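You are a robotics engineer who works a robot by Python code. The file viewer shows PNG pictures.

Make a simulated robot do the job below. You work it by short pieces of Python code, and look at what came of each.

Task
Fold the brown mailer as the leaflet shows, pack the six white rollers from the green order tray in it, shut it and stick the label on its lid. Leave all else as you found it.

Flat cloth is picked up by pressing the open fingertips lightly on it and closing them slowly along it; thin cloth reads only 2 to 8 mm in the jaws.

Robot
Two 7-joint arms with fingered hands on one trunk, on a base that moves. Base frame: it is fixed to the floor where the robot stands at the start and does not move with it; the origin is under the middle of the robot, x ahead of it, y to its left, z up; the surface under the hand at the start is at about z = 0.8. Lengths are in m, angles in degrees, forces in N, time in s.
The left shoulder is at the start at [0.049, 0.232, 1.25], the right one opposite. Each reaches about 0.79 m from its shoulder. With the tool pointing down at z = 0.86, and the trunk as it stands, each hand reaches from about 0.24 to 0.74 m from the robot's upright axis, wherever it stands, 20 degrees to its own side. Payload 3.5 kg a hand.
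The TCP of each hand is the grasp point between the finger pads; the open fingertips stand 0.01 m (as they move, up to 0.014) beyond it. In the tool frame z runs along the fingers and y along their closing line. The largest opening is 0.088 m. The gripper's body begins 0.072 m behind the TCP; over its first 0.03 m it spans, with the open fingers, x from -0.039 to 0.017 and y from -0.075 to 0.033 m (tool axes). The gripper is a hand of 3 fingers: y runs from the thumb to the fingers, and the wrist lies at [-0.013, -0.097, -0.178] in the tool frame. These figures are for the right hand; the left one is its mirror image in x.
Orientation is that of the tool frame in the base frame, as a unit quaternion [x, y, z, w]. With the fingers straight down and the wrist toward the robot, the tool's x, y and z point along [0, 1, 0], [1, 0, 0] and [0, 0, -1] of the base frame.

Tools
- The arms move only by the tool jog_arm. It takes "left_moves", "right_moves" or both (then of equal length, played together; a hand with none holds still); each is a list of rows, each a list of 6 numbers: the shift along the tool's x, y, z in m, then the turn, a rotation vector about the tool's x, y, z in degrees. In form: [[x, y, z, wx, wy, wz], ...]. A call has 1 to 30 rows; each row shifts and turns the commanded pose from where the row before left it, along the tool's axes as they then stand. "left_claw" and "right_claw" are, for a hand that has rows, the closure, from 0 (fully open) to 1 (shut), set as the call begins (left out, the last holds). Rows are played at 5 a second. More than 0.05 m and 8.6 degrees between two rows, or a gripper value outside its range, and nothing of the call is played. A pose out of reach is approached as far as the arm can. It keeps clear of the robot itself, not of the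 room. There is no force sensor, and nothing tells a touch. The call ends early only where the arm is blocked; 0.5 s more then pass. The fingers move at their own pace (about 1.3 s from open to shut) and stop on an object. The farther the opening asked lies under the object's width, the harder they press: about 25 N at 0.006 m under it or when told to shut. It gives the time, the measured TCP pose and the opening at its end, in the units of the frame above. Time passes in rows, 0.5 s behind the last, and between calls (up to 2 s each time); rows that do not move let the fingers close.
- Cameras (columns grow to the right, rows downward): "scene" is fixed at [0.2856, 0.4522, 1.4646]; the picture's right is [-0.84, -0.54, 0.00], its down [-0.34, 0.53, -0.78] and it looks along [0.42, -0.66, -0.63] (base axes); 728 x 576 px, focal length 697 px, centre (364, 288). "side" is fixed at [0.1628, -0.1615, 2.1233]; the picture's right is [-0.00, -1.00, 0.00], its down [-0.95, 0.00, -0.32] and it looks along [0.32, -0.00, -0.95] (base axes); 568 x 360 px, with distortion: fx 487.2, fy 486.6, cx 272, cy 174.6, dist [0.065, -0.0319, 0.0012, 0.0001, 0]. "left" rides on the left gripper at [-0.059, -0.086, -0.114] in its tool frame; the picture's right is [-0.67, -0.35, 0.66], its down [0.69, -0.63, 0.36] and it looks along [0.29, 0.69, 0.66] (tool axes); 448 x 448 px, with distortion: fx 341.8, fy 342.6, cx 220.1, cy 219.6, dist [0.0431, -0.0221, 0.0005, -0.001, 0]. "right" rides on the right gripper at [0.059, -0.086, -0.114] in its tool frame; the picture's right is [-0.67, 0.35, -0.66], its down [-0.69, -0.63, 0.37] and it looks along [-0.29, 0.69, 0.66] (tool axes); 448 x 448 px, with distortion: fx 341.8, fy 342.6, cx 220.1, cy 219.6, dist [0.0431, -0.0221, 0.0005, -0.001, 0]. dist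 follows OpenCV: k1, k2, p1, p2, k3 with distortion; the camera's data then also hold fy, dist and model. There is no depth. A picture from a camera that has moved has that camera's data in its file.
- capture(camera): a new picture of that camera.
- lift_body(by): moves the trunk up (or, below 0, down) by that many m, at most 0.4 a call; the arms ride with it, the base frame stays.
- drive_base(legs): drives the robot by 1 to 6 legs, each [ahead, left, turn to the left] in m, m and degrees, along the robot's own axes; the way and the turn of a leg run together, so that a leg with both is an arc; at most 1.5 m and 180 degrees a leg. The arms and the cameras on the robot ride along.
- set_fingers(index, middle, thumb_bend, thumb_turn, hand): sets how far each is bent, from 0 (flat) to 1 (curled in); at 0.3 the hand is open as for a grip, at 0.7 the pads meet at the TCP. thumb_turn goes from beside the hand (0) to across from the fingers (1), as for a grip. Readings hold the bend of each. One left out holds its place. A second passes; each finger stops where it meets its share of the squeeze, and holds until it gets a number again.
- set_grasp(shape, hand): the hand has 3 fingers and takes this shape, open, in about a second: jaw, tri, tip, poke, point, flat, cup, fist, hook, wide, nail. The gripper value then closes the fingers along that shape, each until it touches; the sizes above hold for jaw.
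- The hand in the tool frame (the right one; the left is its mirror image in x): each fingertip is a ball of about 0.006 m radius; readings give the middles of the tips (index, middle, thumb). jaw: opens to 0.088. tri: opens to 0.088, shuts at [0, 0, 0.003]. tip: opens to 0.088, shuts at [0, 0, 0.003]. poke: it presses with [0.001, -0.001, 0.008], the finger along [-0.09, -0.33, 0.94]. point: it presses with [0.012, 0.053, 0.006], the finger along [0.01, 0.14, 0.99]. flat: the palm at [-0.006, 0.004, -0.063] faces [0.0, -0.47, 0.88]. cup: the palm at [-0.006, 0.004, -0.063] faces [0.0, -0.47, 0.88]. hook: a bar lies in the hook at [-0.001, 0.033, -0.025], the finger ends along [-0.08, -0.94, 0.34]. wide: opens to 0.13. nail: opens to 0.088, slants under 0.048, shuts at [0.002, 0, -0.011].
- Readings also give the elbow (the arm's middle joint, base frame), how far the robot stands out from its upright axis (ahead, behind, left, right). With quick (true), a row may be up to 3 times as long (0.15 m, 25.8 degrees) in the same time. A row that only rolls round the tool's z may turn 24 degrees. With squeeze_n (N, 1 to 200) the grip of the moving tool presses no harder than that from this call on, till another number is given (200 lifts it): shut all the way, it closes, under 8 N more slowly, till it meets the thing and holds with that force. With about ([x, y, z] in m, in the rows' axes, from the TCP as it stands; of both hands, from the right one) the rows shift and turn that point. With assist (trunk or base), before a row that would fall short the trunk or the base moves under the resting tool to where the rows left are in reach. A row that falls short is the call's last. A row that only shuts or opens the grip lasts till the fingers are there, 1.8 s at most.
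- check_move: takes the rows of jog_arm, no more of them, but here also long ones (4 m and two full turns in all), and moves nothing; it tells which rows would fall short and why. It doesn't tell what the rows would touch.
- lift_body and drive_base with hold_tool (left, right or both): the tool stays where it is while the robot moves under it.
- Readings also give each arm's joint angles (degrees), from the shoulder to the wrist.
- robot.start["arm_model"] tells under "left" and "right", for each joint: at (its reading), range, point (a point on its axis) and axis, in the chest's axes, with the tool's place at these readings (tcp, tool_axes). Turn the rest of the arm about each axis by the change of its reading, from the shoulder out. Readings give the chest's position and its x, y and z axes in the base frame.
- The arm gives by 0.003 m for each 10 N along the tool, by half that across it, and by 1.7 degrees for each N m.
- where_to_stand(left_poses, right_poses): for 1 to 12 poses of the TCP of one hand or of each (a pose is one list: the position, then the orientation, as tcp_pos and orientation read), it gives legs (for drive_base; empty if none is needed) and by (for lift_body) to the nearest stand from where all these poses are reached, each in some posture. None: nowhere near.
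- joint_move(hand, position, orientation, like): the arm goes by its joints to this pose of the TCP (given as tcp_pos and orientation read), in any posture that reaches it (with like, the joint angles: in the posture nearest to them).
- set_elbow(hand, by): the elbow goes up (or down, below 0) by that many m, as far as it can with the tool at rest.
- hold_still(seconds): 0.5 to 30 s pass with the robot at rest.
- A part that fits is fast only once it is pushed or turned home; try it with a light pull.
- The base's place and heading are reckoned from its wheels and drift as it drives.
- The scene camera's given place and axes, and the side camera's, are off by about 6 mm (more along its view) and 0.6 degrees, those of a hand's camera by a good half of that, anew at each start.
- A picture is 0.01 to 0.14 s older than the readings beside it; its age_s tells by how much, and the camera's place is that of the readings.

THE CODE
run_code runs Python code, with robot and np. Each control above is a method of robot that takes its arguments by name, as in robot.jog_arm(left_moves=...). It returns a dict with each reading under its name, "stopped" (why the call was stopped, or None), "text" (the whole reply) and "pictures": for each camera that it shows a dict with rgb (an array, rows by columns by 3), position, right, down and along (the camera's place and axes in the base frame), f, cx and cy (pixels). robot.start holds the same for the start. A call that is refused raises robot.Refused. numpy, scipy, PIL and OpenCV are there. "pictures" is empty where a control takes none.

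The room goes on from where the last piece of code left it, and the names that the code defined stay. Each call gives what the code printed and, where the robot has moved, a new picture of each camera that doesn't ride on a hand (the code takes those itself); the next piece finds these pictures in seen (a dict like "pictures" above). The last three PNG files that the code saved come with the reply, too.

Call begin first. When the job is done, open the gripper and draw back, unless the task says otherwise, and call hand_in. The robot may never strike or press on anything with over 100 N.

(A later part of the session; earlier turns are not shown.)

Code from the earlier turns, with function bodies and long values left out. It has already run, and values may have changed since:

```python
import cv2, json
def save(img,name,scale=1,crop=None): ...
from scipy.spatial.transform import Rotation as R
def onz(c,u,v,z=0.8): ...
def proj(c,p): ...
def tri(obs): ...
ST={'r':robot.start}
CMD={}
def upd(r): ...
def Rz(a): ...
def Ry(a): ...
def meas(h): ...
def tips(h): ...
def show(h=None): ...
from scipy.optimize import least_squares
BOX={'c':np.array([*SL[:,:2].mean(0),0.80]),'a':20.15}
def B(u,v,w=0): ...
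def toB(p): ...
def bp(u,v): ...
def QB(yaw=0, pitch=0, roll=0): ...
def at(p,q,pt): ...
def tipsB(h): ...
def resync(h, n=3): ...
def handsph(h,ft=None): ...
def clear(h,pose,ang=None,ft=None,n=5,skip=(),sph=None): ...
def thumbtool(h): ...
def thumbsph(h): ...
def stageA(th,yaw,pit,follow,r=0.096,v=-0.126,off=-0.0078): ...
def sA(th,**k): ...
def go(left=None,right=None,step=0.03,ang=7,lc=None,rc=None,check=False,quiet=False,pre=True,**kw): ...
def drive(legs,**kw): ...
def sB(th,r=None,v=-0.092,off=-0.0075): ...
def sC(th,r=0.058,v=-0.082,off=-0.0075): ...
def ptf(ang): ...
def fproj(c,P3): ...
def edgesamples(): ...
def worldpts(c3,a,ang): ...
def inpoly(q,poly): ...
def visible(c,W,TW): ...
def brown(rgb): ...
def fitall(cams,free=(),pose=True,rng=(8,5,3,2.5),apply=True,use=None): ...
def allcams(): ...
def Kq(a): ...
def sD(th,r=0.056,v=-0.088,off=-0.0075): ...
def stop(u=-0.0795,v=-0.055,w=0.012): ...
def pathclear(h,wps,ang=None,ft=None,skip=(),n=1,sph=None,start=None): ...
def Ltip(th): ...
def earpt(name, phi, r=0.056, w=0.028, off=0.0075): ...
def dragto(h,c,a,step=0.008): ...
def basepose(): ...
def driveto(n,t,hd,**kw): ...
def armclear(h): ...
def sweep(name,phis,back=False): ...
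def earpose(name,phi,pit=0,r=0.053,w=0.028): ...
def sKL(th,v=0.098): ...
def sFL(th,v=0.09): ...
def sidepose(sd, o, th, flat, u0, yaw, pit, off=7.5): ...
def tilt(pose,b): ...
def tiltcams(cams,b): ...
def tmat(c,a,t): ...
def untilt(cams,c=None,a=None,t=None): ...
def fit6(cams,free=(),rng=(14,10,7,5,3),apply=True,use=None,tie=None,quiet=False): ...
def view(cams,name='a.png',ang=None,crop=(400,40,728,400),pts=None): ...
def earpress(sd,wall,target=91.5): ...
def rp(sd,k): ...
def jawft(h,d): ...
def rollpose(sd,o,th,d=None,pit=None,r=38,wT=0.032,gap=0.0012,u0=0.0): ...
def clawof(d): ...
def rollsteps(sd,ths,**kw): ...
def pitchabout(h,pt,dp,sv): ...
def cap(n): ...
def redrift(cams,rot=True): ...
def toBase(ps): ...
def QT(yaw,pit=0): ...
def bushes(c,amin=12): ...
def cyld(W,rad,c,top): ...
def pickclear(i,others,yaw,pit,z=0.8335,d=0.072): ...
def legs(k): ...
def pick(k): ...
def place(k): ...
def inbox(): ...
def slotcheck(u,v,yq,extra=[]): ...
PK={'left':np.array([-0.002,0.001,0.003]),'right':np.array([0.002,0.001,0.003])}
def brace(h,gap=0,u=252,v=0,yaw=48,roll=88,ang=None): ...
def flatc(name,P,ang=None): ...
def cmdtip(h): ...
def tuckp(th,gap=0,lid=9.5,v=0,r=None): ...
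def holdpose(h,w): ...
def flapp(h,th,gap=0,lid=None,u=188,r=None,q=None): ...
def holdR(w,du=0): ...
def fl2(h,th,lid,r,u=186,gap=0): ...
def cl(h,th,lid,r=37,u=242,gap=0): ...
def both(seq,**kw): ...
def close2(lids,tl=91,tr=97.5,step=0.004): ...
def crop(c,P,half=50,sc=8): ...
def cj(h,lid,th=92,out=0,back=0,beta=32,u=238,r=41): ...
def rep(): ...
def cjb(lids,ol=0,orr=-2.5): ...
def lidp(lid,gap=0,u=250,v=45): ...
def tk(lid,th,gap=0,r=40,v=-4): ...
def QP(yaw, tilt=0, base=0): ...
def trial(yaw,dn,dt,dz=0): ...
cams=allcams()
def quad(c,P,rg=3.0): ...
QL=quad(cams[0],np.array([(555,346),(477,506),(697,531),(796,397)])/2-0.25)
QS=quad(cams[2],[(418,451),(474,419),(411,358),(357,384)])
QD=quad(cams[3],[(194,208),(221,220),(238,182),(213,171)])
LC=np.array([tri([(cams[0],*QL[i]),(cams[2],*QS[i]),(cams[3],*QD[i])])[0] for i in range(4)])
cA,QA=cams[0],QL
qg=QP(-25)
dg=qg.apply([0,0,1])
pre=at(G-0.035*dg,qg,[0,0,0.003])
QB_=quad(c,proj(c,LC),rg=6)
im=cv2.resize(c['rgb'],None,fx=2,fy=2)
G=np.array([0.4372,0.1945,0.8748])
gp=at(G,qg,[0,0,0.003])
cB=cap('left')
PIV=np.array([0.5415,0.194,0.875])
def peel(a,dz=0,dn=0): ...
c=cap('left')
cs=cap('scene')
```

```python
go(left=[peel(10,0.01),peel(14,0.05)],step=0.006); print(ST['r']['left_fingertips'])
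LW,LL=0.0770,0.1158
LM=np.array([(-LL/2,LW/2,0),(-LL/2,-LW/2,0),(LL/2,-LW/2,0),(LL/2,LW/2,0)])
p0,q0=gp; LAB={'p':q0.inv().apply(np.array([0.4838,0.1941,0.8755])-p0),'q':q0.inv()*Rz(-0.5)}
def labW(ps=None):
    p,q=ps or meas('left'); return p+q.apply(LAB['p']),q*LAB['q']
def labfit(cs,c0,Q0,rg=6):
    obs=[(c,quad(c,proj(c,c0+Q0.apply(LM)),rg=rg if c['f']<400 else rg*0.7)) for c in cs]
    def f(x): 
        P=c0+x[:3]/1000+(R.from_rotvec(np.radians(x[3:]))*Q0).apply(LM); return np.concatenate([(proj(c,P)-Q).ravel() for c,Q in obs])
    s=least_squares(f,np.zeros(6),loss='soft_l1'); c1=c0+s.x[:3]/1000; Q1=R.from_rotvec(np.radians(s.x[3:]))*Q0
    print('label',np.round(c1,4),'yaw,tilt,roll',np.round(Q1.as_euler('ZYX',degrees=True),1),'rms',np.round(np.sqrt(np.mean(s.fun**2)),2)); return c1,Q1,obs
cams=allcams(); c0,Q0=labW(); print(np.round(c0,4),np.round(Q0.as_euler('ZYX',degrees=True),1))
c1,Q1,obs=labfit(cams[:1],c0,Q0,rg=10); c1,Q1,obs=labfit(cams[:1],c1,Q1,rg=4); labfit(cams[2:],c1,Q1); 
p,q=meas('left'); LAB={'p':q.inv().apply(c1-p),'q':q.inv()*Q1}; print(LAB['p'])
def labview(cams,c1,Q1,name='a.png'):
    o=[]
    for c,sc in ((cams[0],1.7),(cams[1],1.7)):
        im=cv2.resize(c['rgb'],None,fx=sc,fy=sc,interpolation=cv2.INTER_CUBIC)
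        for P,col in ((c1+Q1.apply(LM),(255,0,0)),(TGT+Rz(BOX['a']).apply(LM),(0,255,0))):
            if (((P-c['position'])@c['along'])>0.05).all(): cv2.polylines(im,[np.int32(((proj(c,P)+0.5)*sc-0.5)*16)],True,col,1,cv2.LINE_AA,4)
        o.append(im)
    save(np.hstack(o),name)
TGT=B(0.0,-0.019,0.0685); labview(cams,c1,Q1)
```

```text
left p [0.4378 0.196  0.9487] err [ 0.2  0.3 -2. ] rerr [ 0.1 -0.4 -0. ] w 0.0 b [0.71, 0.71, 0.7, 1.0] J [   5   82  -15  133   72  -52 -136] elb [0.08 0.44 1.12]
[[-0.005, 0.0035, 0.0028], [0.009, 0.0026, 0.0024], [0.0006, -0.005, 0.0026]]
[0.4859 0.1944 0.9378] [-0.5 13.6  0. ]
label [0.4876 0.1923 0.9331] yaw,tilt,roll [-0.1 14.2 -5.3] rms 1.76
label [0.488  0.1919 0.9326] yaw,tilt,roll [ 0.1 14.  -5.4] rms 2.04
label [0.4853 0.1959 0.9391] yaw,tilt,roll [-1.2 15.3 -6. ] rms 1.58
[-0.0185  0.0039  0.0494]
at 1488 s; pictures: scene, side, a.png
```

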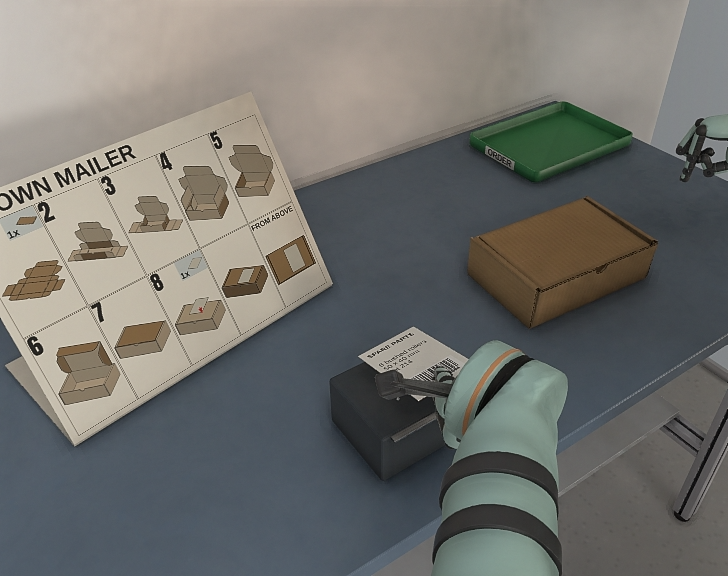

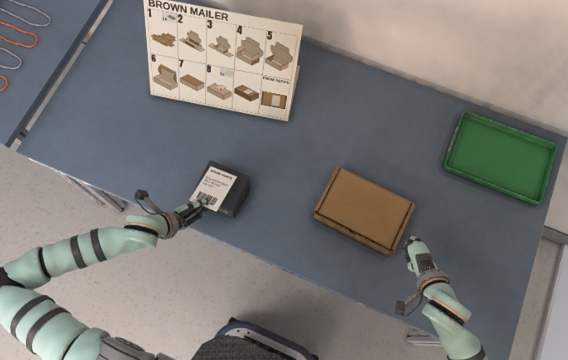

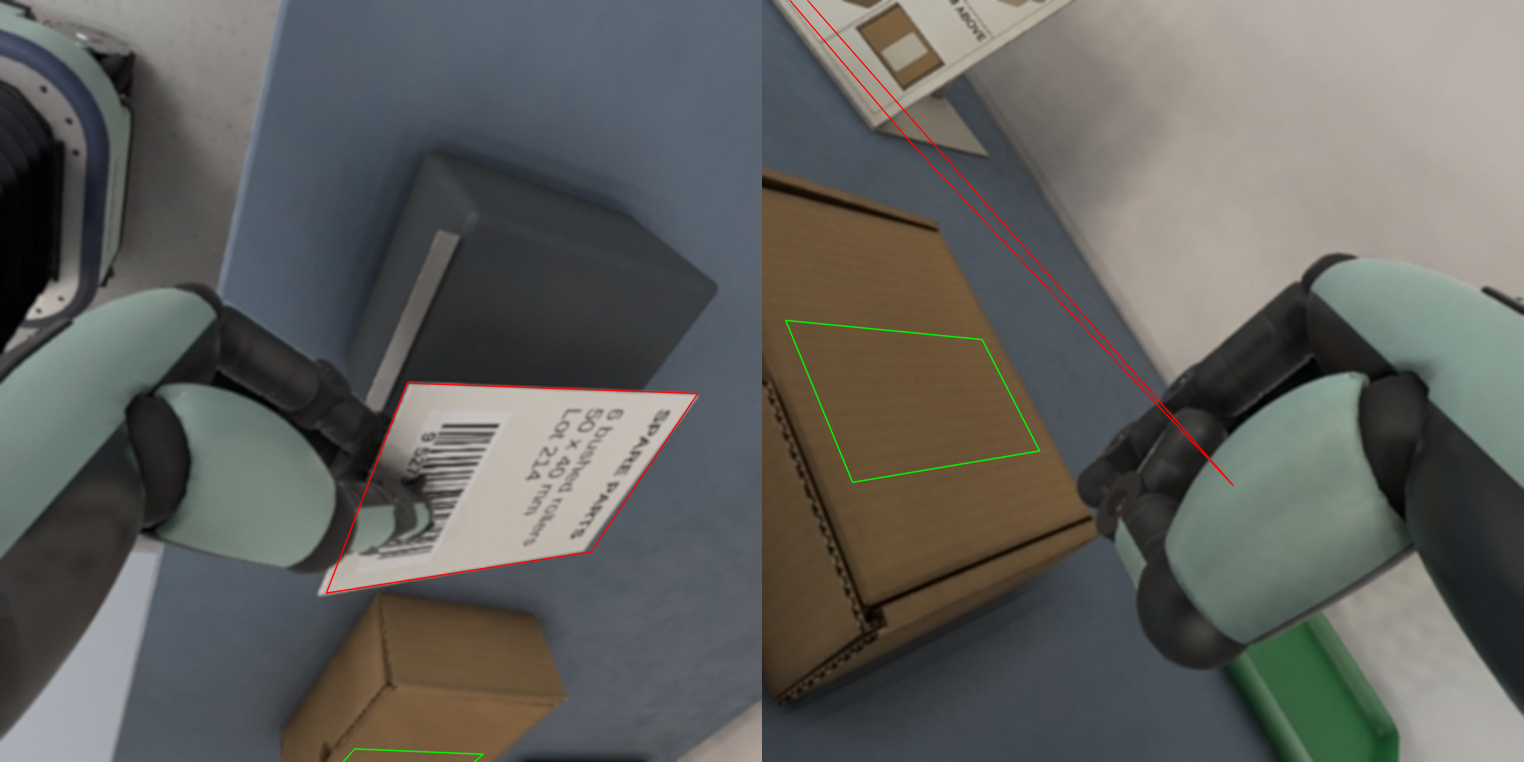

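```python
def labfit2(cs,c0,Q0,rngs=(6,4,2.5),pin=True,flat=None):
    S=[];D=[];N=[]
    for i in range(4):
        a,b=LM[i],LM[(i+1)%4]
        for s in np.linspace(0.04,0.96,30): S.append(a+(b-a)*s); D.append((b-a)/np.linalg.norm(b-a))
    S=np.array(S);D=np.array(D); x=np.zeros(6); p,q=meas('left'); pinch=p+q.apply([0.001,-0.0012,0.003])
    un=lambda x:(c0+x[:3]/1000,R.from_rotvec(np.radians(x[3:]))*Q0)
    for rg in rngs:
        c1,Q1=un(x); W=c1+Q1.apply(S); obs=[]
        for c in cs:
            uv=proj(c,W); tv=proj(c,W+Q1.apply(D)*0.001)-uv; nv=np.stack([-tv[:,1],tv[:,0]],1); nv/=np.linalg.norm(nv,axis=1)[:,None]; nv*=np.sign(((uv-uv.mean(0))*nv).sum(1))[:,None]
            sc=c['f']/((c1-c['position'])@c['along'])/1000; o=np.linspace(-1,1,41)*max(rg*sc,1.5)
            im=cv2.GaussianBlur(c['rgb'].astype('f4'),(0,0),0.7); g=im[...,2]
            sm=lambda I,oo:cv2.remap(I,(uv[:,0,None]+nv[:,0,None]*oo).astype('f4'),(uv[:,1,None]+nv[:,1,None]*oo).astype('f4'),cv2.INTER_LINEAR,borderMode=cv2.BORDER_REPLICATE)
            G_=sm(g,o[None]-0.8)-sm(g,o[None]+0.8); ins=sm(im,o[None]-2.0); G_=G_*((ins[...,0]>=ins[...,1]-3)&(ins[...,2]>0.72*ins[...,0])&(ins[...,2]>95))
            j=G_.argmax(1); H,Wd=g.shape; ok=(G_.max(1)>18)&(j>0)&(j<40)&(uv[:,0]>3)&(uv[:,1]>3)&(uv[:,0]<Wd-4)&(uv[:,1]<H-4)
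            obs.append((c,ok,(uv+nv*o[j][:,None])[ok],nv[ok],1/np.hypot(0.8*sc,0.4)))
        def f(y):
            c1,Q1=un(y); W=c1+Q1.apply(S); o=[((proj(c,W[ok])-tg)*nv).sum(1)*w for c,ok,tg,nv,w in obs if ok.sum()>1]
            if pin: o.append([((pinch-c1)@Q1.apply([0,0,1]))*1000*2])
            return np.r_[np.concatenate(o),y/20]
        s=least_squares(f,x,loss='cauchy',f_scale=1.5); x=s.x
    c1,Q1=un(x); print('label',np.round(toB(c1)*1000,1),'yaw,tilt,roll',np.round((Rz(-BOX['a'])*Q1).as_euler('ZYX',degrees=True),1),'n',[int(o[1].sum()) for o in obs],'med',np.round(np.median(np.abs(s.fun)),2)); return c1,Q1
c1,Q1=labfit2(cams[:1],*labW()); labfit2([cams[0],cams[2],cams[3]],c1,Q1)
def setlab(c1,Q1):
    p,q=meas('left'); LAB['p']=q.inv().apply(c1-p); LAB['q']=q.inv()*Q1; print('in hand',np.round(LAB['p']*1000,1),np.round(LAB['q'].as_rotvec(degrees=True),1))
setlab(c1,Q1)
def labpose(tilt,h,du=0,dv=0,dyaw=0):
    Q=Rz(BOX['a']+dyaw)*Ry(tilt); far=B(0.0007+LL/2+du,-0.019+dv,0.0698+h); c=far-Q.apply([LL/2,0,0]); q=Q*LAB['q'].inv(); return (c-q.apply(LAB['p']),q)
for tl in (15,17,19): print(tl,clear('left',labpose(tl,0),n=3),clear('left',labpose(tl,0),ft=jawft('left',0.019),n=2))
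lw=[(np.array([0.47,0.08,0.975]),labpose(16,0)[1]),labpose(18,0.06),labpose(18,0.025)]
if go(left=lw,check=True):
    go(left=lw,step=0.02,ang=4); resync('left'); go(left=lw[-1],quiet=True)
    cams=allcams(); fitall(cams,use=['F','K','oL','oR','sL','sR','floor']); c1,Q1=labfit2(cams[:1],*labW()); labfit2(cams[1:],c1,Q1,pin=False); c1,Q1=labfit2(cams,c1,Q1); TGT=B(0.0007,-0.019,0.0685); labview(cams,c1,Q1)
```

```text
label [-159.8  363.1  136.8] yaw,tilt,roll [ 3.8 15.6 -4.1] n [104] med 0.09
label [-157.4  364.2  137.2] yaw,tilt,roll [ 3.3 15.6 -3.6] n [98, 75, 107] med 0.44
in hand [-19.3   0.8  43.5] [ 52.4 -87.3  83.5]
15 [(-1.9, 'F', 'middle'), (3.5, 'lid', 'middle'), (3.5, 'tuck', 'middle')] [(-4.5, 'F', 'middle'), (-1.8, 'lid', 'middle')]
17 [(1.9, 'F', 'middle'), (7.9, 'lid', 'middle'), (8.0, 'tuck', 'middle')] [(-1.5, 'F', 'middle'), (2.6, 'lid', 'middle')]
19 [(6.3, 'F', 'middle'), (12.4, 'lid', 'middle'), (12.4, 'tuck', 'middle')] [(2.7, 'F', 'middle'), (7.0, 'lid', 'middle')]
17 rows: every row is in reach
left p [ 0.5677 -0.1969  0.9259] err [ 1.3 -0.7 -0.7] rerr [ 0.1 -0.3  0.2] w 0.0 b [0.7, 0.71, 0.7, 1.0] J [  65   12  -56   84   57  -85 -109] elb [0.33 0.13 1.03]
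fit [ 611.6 -181.4   -4.9] {} n [62, 138, 135, 227] med 0.58
label [  1.  -19.9 111.8] yaw,tilt,roll [-1.  18.5 -1.7] n [108] med 0.11
label [ -2.  -21.3 113.9] yaw,tilt,roll [-1.  18.2 -1.7] n [92, 88, 112] med 0.55
label [ -1.  -20.3 113.1] yaw,tilt,roll [-1.  18.2 -1.4] n [105, 93, 88, 112] med 0.61
at 1496 s; pictures: scene, side, a.png
```

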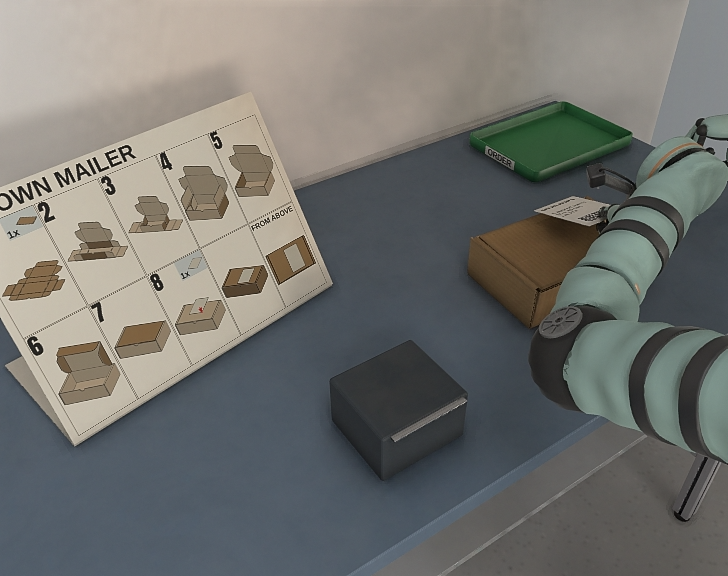

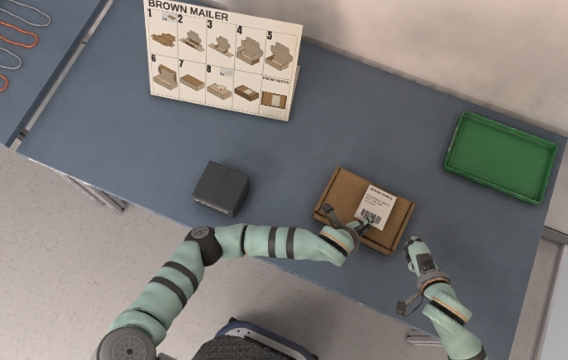

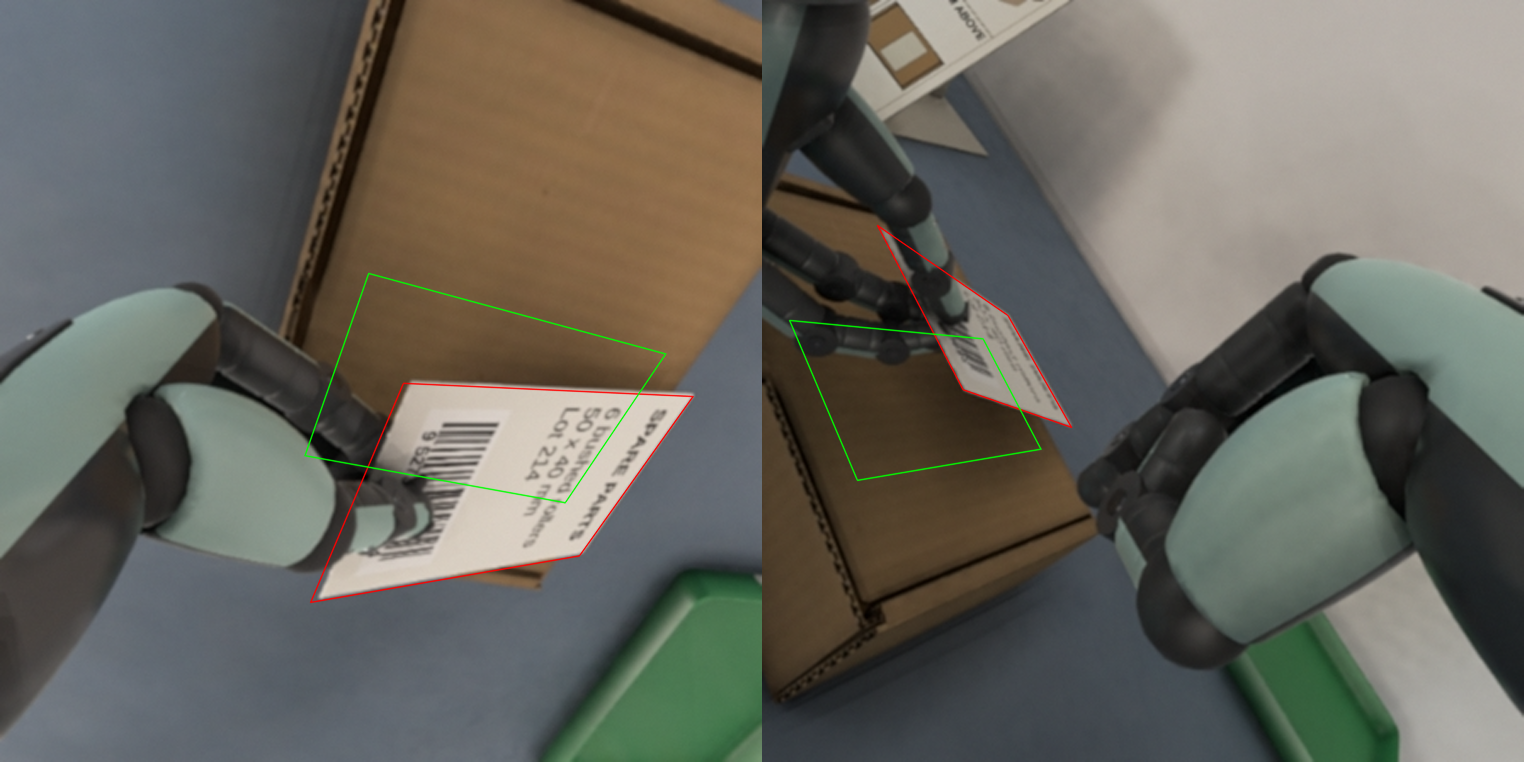

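```python
fitall(cams); c1,Q1=labfit2(cams,c1,Q1); setlab(c1,Q1)
def pin(h,u=0.050,v=-0.019): return at(B(u,v,0.0698+0.0062+0.004+h),QB(55,8,22),PK['right'])
def handgap(pl,pr):
    a,_=handsph('left');b,_=handsph('right');A=pl[0]+pl[1].apply(a[:,:3]);Bq=pr[0]+pr[1].apply(b[:,:3])
    return round(1000*float((np.linalg.norm(A[:,None]-Bq[None],axis=2)-a[:,3,None]-b[None,:,3]).min()),1)
rw=[(B(0.03,-0.12,0.16),QB(45,12,12)),pin(0.05),pin(0.028)]
print([handgap(labpose(20,0.006),r) for r in rw+[pin(0)]])
go(left=labpose(20,0.006),step=0.004,ang=2,quiet=True)
if go(right=rw+[pin(-0.003)],check=True): go(right=rw,step=0.015,quiet=True); resync('right'); show()
cams=allcams(); fitall(cams); c1,Q1=labfit2(cams,*labW()); print(np.round([toB(x)*1000 for x in c1+Q1.apply(LM)],1)); TGT=B(0.0007,-0.019,0.0685); labview(cams,c1,Q1)
```

```text
fit [ 610.7 -180.2   -4.8] {} n [167, 357, 293, 589] med 0.46
label [  0.  -21.5 113.1] yaw,tilt,roll [-1.  18.2 -1.4] n [105, 93, 88, 112] med 0.6
in hand [-17.    0.6  42.7] [ 52.1 -87.3  82.2]
[112.8, 74.4, 63.9, 57.0]
11 rows: right hand would fall short: row 10, 11 (row 10: the arm is stretched; short by 0.007 m and 0.0 degrees; the last pose is in reach with the trunk moved by -0.1 m; with assist the robot looks for a place from which the rows are in reach)
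fit [ 610.5 -180.3   -4.7] {} n [295, 388, 356, 576] med 0.55
label [  3.5 -18.   95.6] yaw,tilt,roll [-0.3 20.4 -0.2] n [106, 96, 86, 115] med 0.58
[[-50.6  20.8 115.6]
 [-50.9 -56.2 115.9]
 [ 57.6 -56.8  75.5]
 [ 57.9  20.2  75.3]]
at 1497 s; pictures: scene, side, a.png
```

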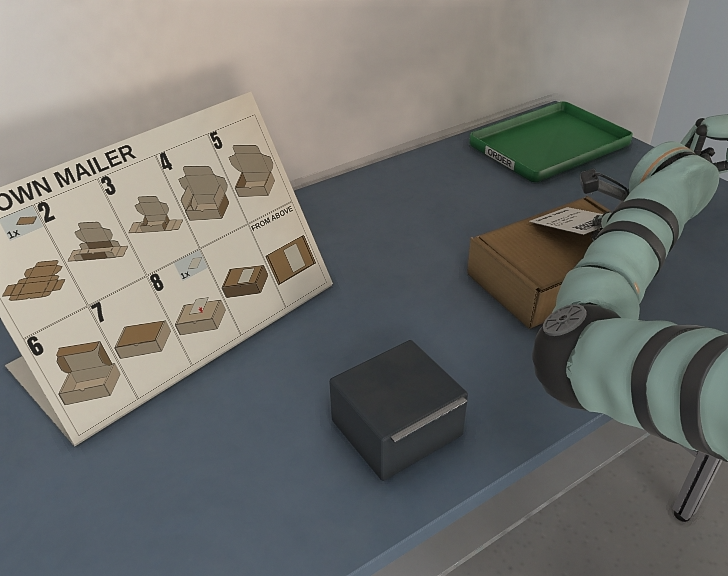

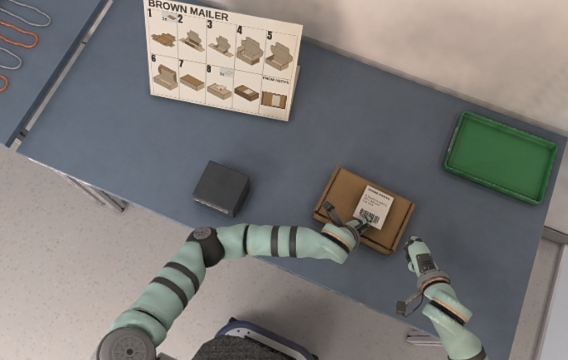

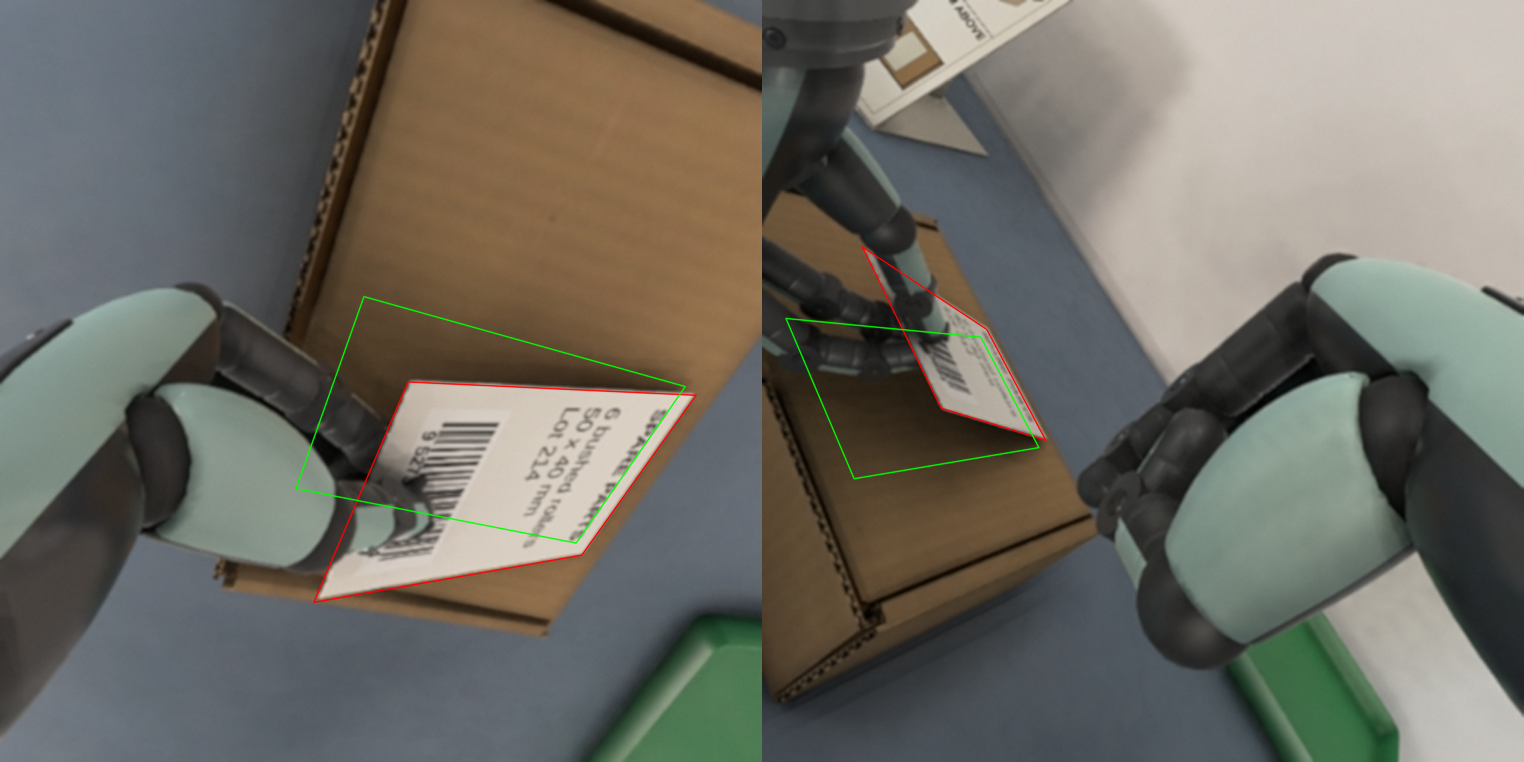

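```python
def pin(h,u=0.050,v=-0.019): return at(B(u,v,0.0698+0.0062+0.004+h),QB(52,20,12),PK['right'])
rw=[(B(0.02,-0.12,0.16),QB(45,20,8)),pin(0.05),pin(0.028)]
print([handgap(CMD['left'],r) for r in rw+[pin(0)]])
if go(right=rw+[pin(-0.004)],check=True):
    go(right=rw,step=0.015,quiet=True); resync('right'); show()
    cams=allcams(); c1,Q1=labfit2(cams,*labW()); print(np.round([toB(x)*1000 for x in c1+Q1.apply(LM)],1),tipsB('right')[0]); labview(cams,c1,Q1)
```

```text
[108.1, 60.9, 50.3, 45.4]
11 rows: every row is in reach
left p [ 0.5702 -0.1933  0.9105] err [0.2 1.5 0.2] rerr [-0.2  0.3 -0.3] w 0.0 b [0.7, 0.71, 0.7, 1.0] J [  65   12  -56   81   58  -85 -110] elb [0.33 0.13 1.03]
right p [ 0.6586 -0.2068  0.9101] err [ 0.3  0.5 -0.2] rerr [ 0. -0.  0.] w 0.0002 b [0.71, 0.93, 1.0, 1.0] J [ 57  32 -31  57 107 -60 -23] elb [ 0.32 -0.43  1.04]
label [  3.4 -18.8  95.6] yaw,tilt,roll [-1.5 20.3 -0.1] n [106, 75, 85, 103] med 0.46
[[-49.9  21.1 115.6]
 [-51.9 -55.9 115.8]
 [ 56.7 -58.7  75.6]
 [ 58.6  18.3  75.5]] [ 49.  -20.6 107.8]
at 1503 s; pictures: scene, side, a.png
```

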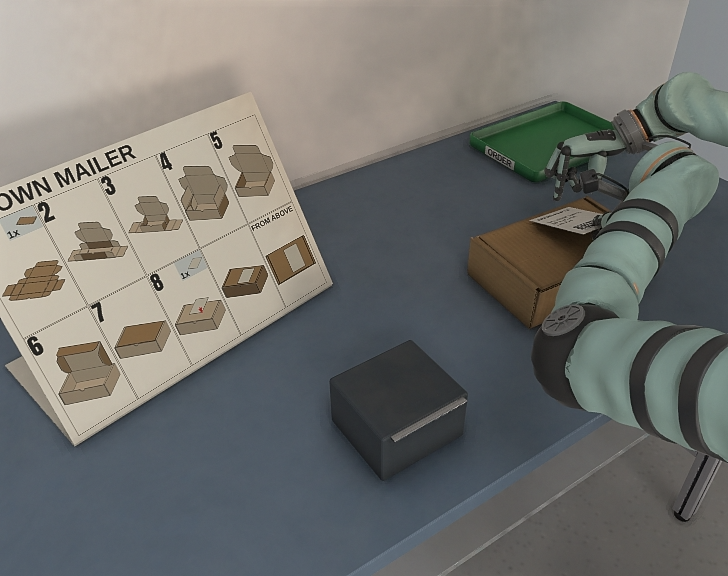

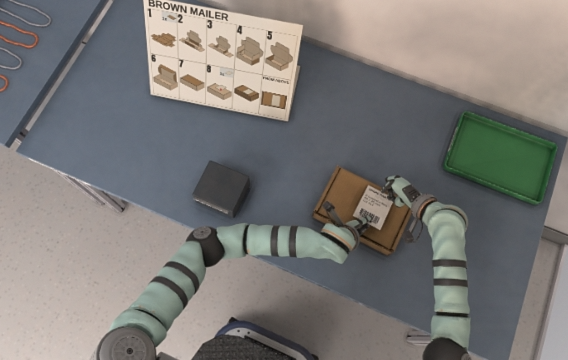

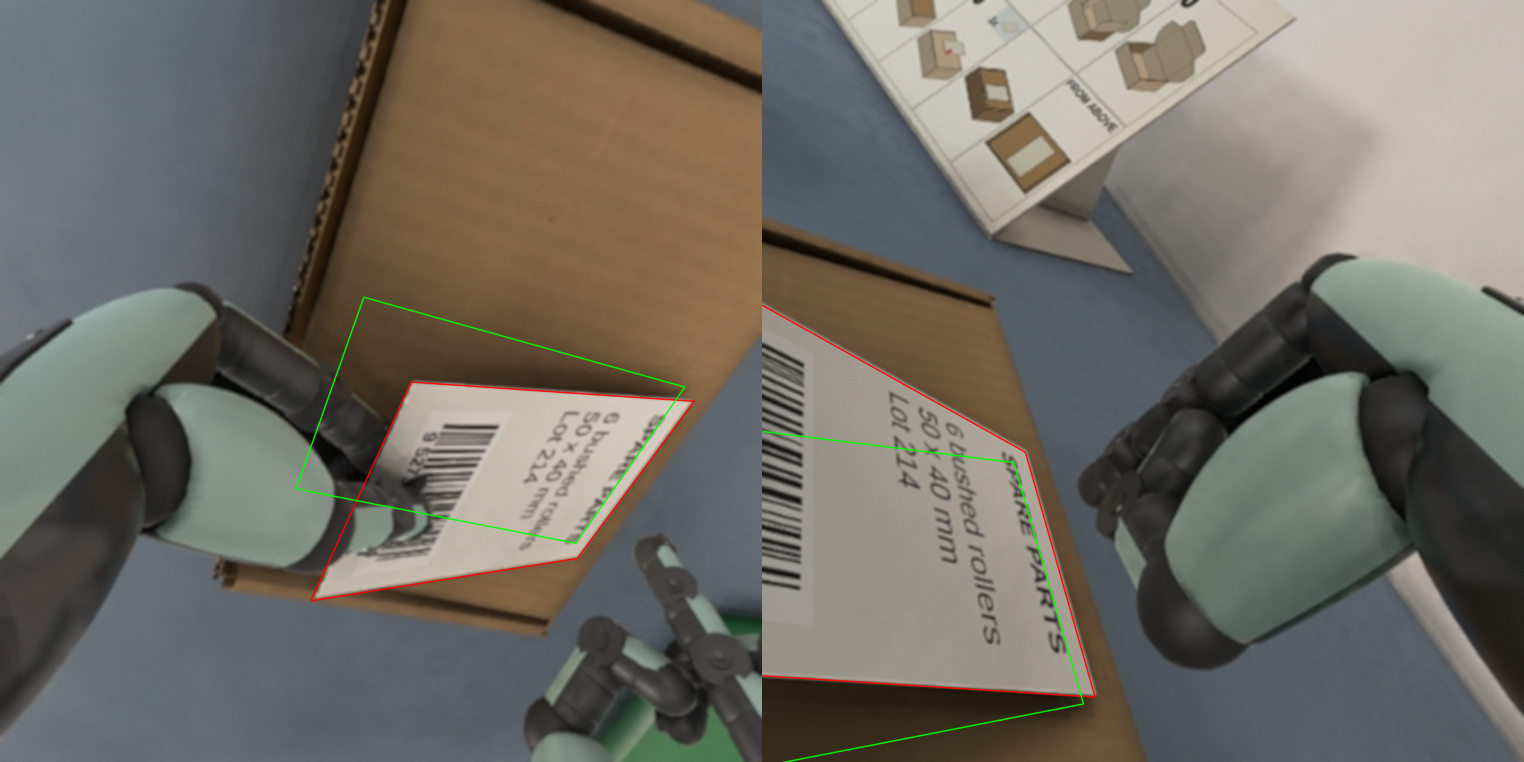

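```python
setlab(c1,Q1)
go(left=[labpose(20,0.004,dyaw=0.4),labpose(20,-0.0008,dyaw=0.4)],right=[pin(0.014),pin(0.004)],step=0.003,ang=2,quiet=True)
cams=allcams(); c1,Q1=labfit2(cams,*labW()); print(np.round([toB(x)*1000 for x in c1+Q1.apply(LM)],1),tipsB('right')[0])
go(right=pin(-0.003),step=0.002)
cams=allcams(); c1,Q1=labfit2(cams,*labW()); print(np.round([toB(x)*1000 for x in c1+Q1.apply(LM)],1),tipsB('right')[0]); labview(cams,c1,Q1)
print(clear('left',CMD['left'],n=2),clear('left',CMD['left'],ft=jawft('left',0.020),n=2))
```

```text
in hand [-15.6   0.7  42.3] [ 53.  -86.4  81.9]
label [  5.  -17.6  88.6] yaw,tilt,roll [ 0.3 18.9 -0.7] n [103, 71, 61, 90] med 0.62
[[-50.1  20.6 106.9]
 [-49.4 -56.4 107.8]
 [ 60.1 -55.8  70.3]
 [ 59.4  21.2  69.5]] [ 52.5 -17.9  82.8]
right p [ 0.6605 -0.2056  0.8806] err [1.1 0.9 1.6] rerr [ 0.2 -0.1 -0. ] w 0.0002 b [0.71, 0.93, 1.0, 1.0] J [ 56  28 -29  51 108 -58 -30] elb [ 0.31 -0.41  1.03]
label [  4.9 -17.7  88.7] yaw,tilt,roll [ 0.4 18.9 -0.2] n [94, 55, 54, 87] med 0.47
[[-50.2  20.4 107.3]
 [-49.5 -56.6 107.5]
 [ 60.1 -55.7  70.1]
 [ 59.4  21.3  69.9]] [ 50.9 -19.2  78.3]
[(6.6, 'F', 'middle'), (12.3, 'lid', 'middle')] [(2.3, 'F', 'middle'), (7.1, 'lid', 'middle')]
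at 1506 s; pictures: scene, side, a.png
```

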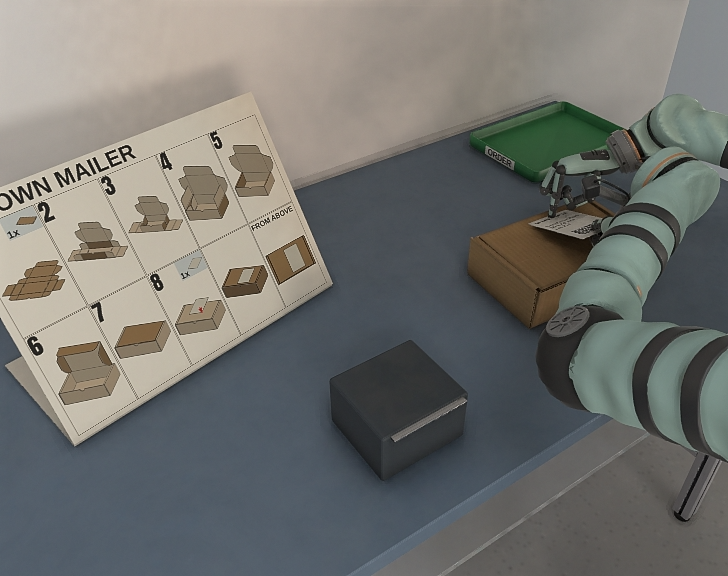

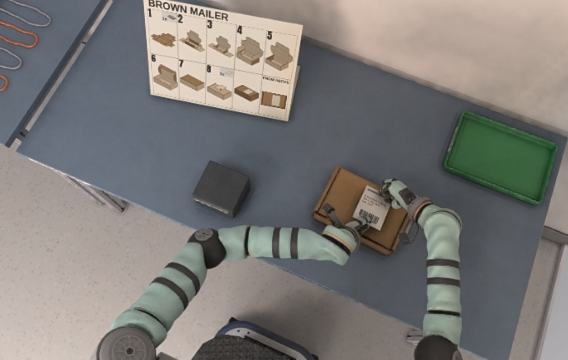

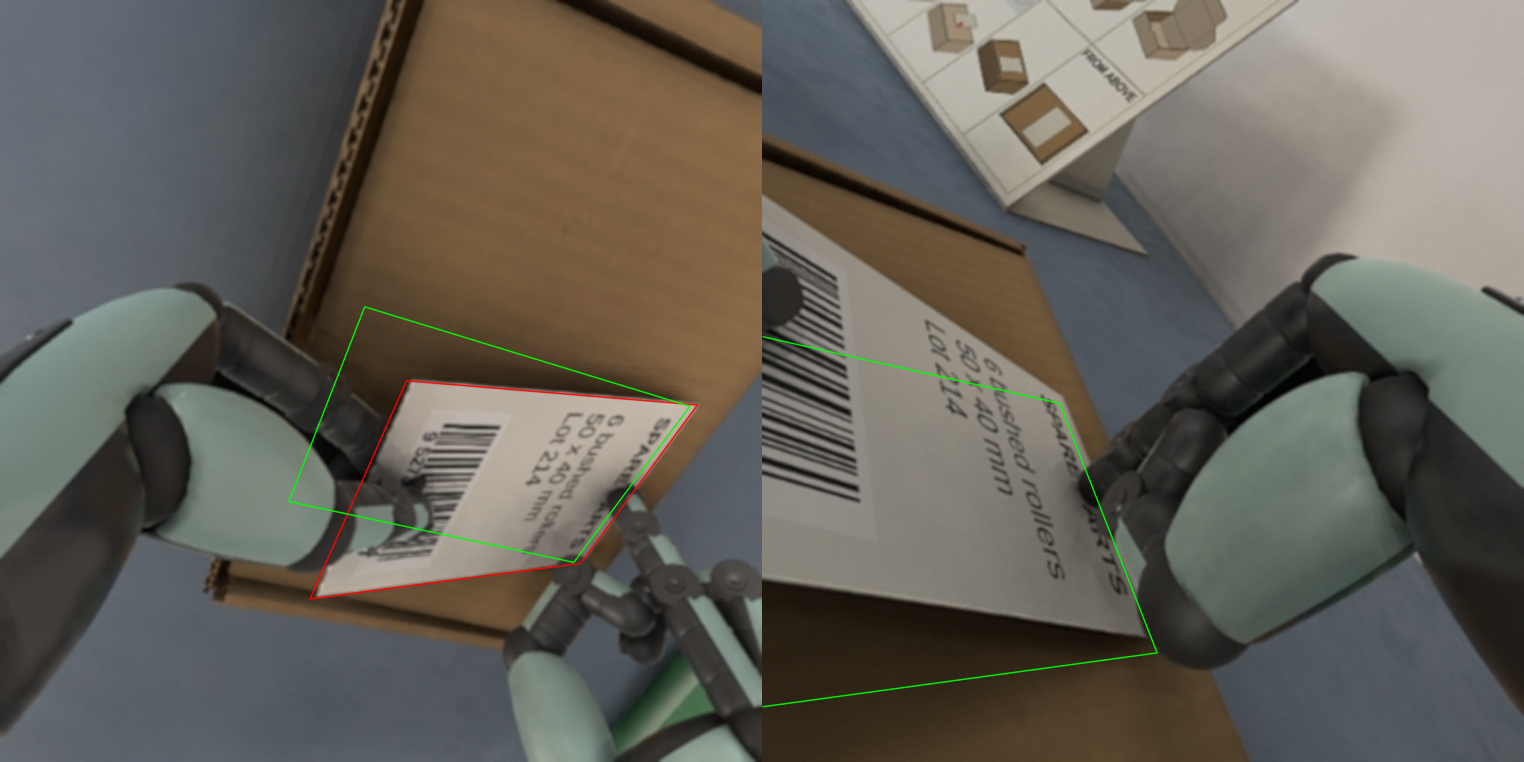

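```python
p,q=CMD['left']; d=Rz(BOX['a'])
go(left=[(p+[0,0,0.001],q)]*4,lc=clawof(0.019),quiet=True); print(ST['r']['left_fingertips'])
cB=cap('left')
go(left=[(p+d.apply([-0.012,0.001,0.002]),q),(p+d.apply([-0.024,0.003,0.003]),q),(p+d.apply([-0.045,0.008,0.008]),q)],right=[pin(-0.003),pin(-0.004),pin(-0.006)],step=0.003)
cams=allcams(); save(np.hstack([cB['rgb'],cams[0]['rgb'],cams[1]['rgb']]),'a.png',1.4)
c1,Q1=labfit2(cams,B(0.0015,-0.018,0.0685),Rz(BOX['a'])*Ry(-1.5),pin=False); print(np.round([toB(x)*1000 for x in c1+Q1.apply(LM)],1),tipsB('right')[0])
```

```text
[[-0.0051, 0.0083, 0.0041], [0.0101, 0.0077, 0.0012], [-0.0006, -0.0102, 0.0029]]
left p [ 0.5275 -0.1823  0.9108] err [ 0.9  1.3 -0.7] rerr [ 0.1  0.4 -0.1] w 0.004 b [0.67, 0.68, 0.68, 1.0] J [  60   14  -57   93   58  -94 -101] elb [0.31 0.15 1.01]
right p [ 0.6589 -0.2056  0.8766] err [-0.6  0.8  0.6] rerr [ 0.2 -0.3  0.1] w 0.0002 b [0.71, 0.93, 1.0, 1.0] J [ 56  28 -29  51 108 -58 -31] elb [ 0.31 -0.42  1.03]
label [  0.9 -19.2  67.5] yaw,tilt,roll [ 0.2 -1.5 -0.1] n [98, 50, 92, 98] med 0.74
[[-57.1  19.1  65.9]
 [-56.9 -57.9  66. ]
 [ 58.9 -57.4  69.2]
 [ 58.6  19.6  69. ]] [ 48.2 -20.2  75.2]
at 1512 s; pictures: scene, side, a.png
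```

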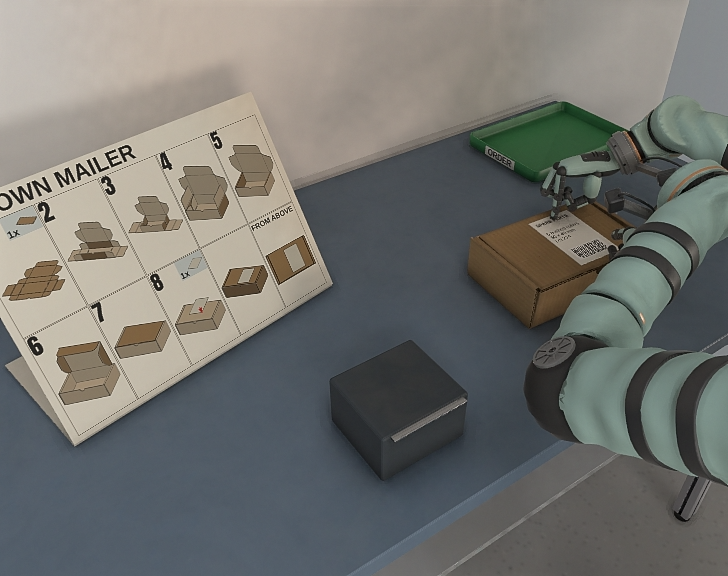

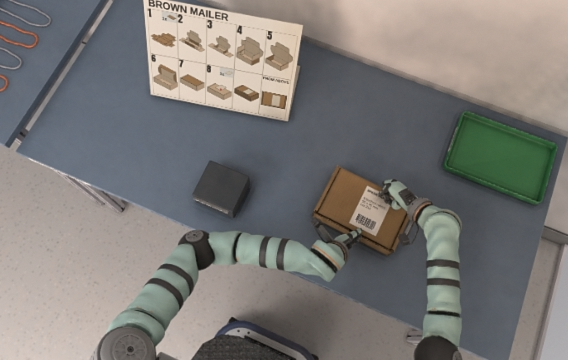

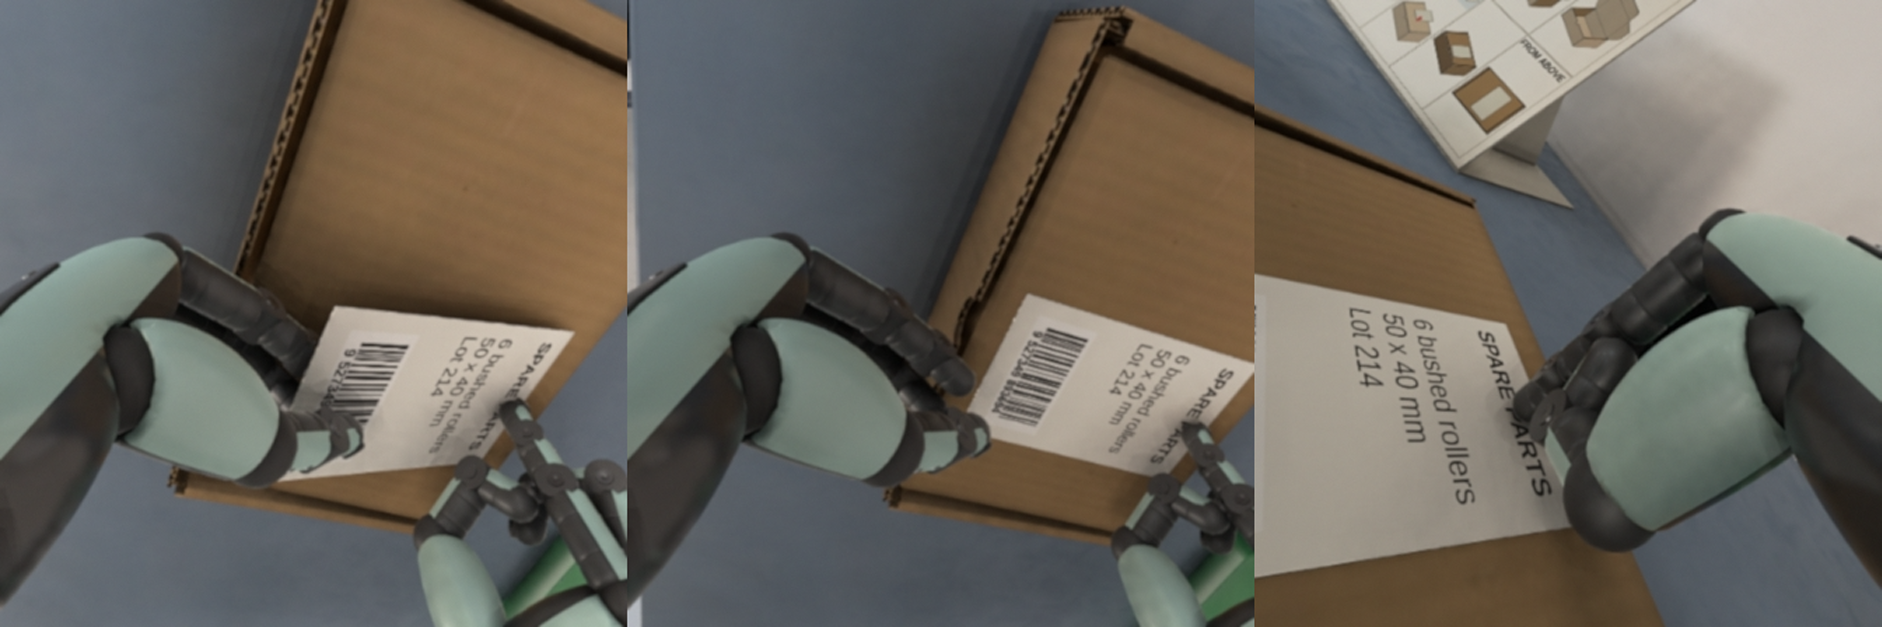

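```python
p,q=CMD['left']
go(left=[(p+[-0.02,0.03,0.06],q),(np.array([0.47,0.03,1.0]),QP(-25,15))],step=0.02,lc=clawof(0.05))
go(right=pin(0.035),step=0.008,quiet=True); upd(robot.set_grasp(shape='jaw',hand='right'))
def lidw(u): return 0.0675+u*0.027
def prs(u,v,yaw,h): return at(B(u,v,lidw(u)+0.0062+h),QB(yaw,0),[0,0,0.0028])
def press(u,v,yaw,d,over=0.0055):
    go(right=[prs(u,v,yaw,0.014)]*1,rc=clawof(d),step=0.015,squeeze_n=15,quiet=True); go(right=[CMD['right']]*3,quiet=True)
    go(right=[prs(u,v,yaw,0.002)],step=0.006,quiet=True); go(right=[prs(u,v,yaw,-over)]*6,step=0.002)
    t=tipsB('right'); go(right=[prs(u,v,yaw,0.014)],step=0.005,quiet=True); return t
go(right=[prs(0.001,-0.019,25,0.035)],step=0.015,quiet=True); resync('right')
print(press(0.001,-0.019,25,0.018))
print(go(right=[prs(0.001,0.008,0,0),prs(0.001,-0.046,0,0),prs(0.001,-0.019,0,-0.005)],check=True))
cams=allcams(); c1,Q1=labfit2(cams[1:],c1,Q1,pin=False); labview(cams,c1,Q1)
```

```text
left p [0.4705 0.0311 1.0008] err [0.5 1.1 0.8] rerr [-0.1 -0.1 -0.4] w 0.0327 b [0.53, 0.53, 0.55, 1.0] J [  42   51  -35  135   75  -99 -101] elb [0.23 0.35 1.03]
right p [ 0.6108 -0.1996  0.8767] err [ 0.8 -0.3  5.7] rerr [ 0.4 -0.4 -0. ] w 0.0049 b [0.69, 0.68, 0.68, 1.0] J [ 59  36 -50  82  63 -72  52] elb [ 0.31 -0.45  1.05]
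[[  7.  -11.2  73.7]
 [ 13.3 -23.7  74. ]
 [ -6.1 -22.6  74.5]]
7 rows: every row is in reach
True
label [ -0.1 -18.6  69. ] yaw,tilt,roll [ 0.5 -0.9  2.3] n [80, 37, 71] med 0.32
at 1528 s; pictures: scene, side, a.png
```

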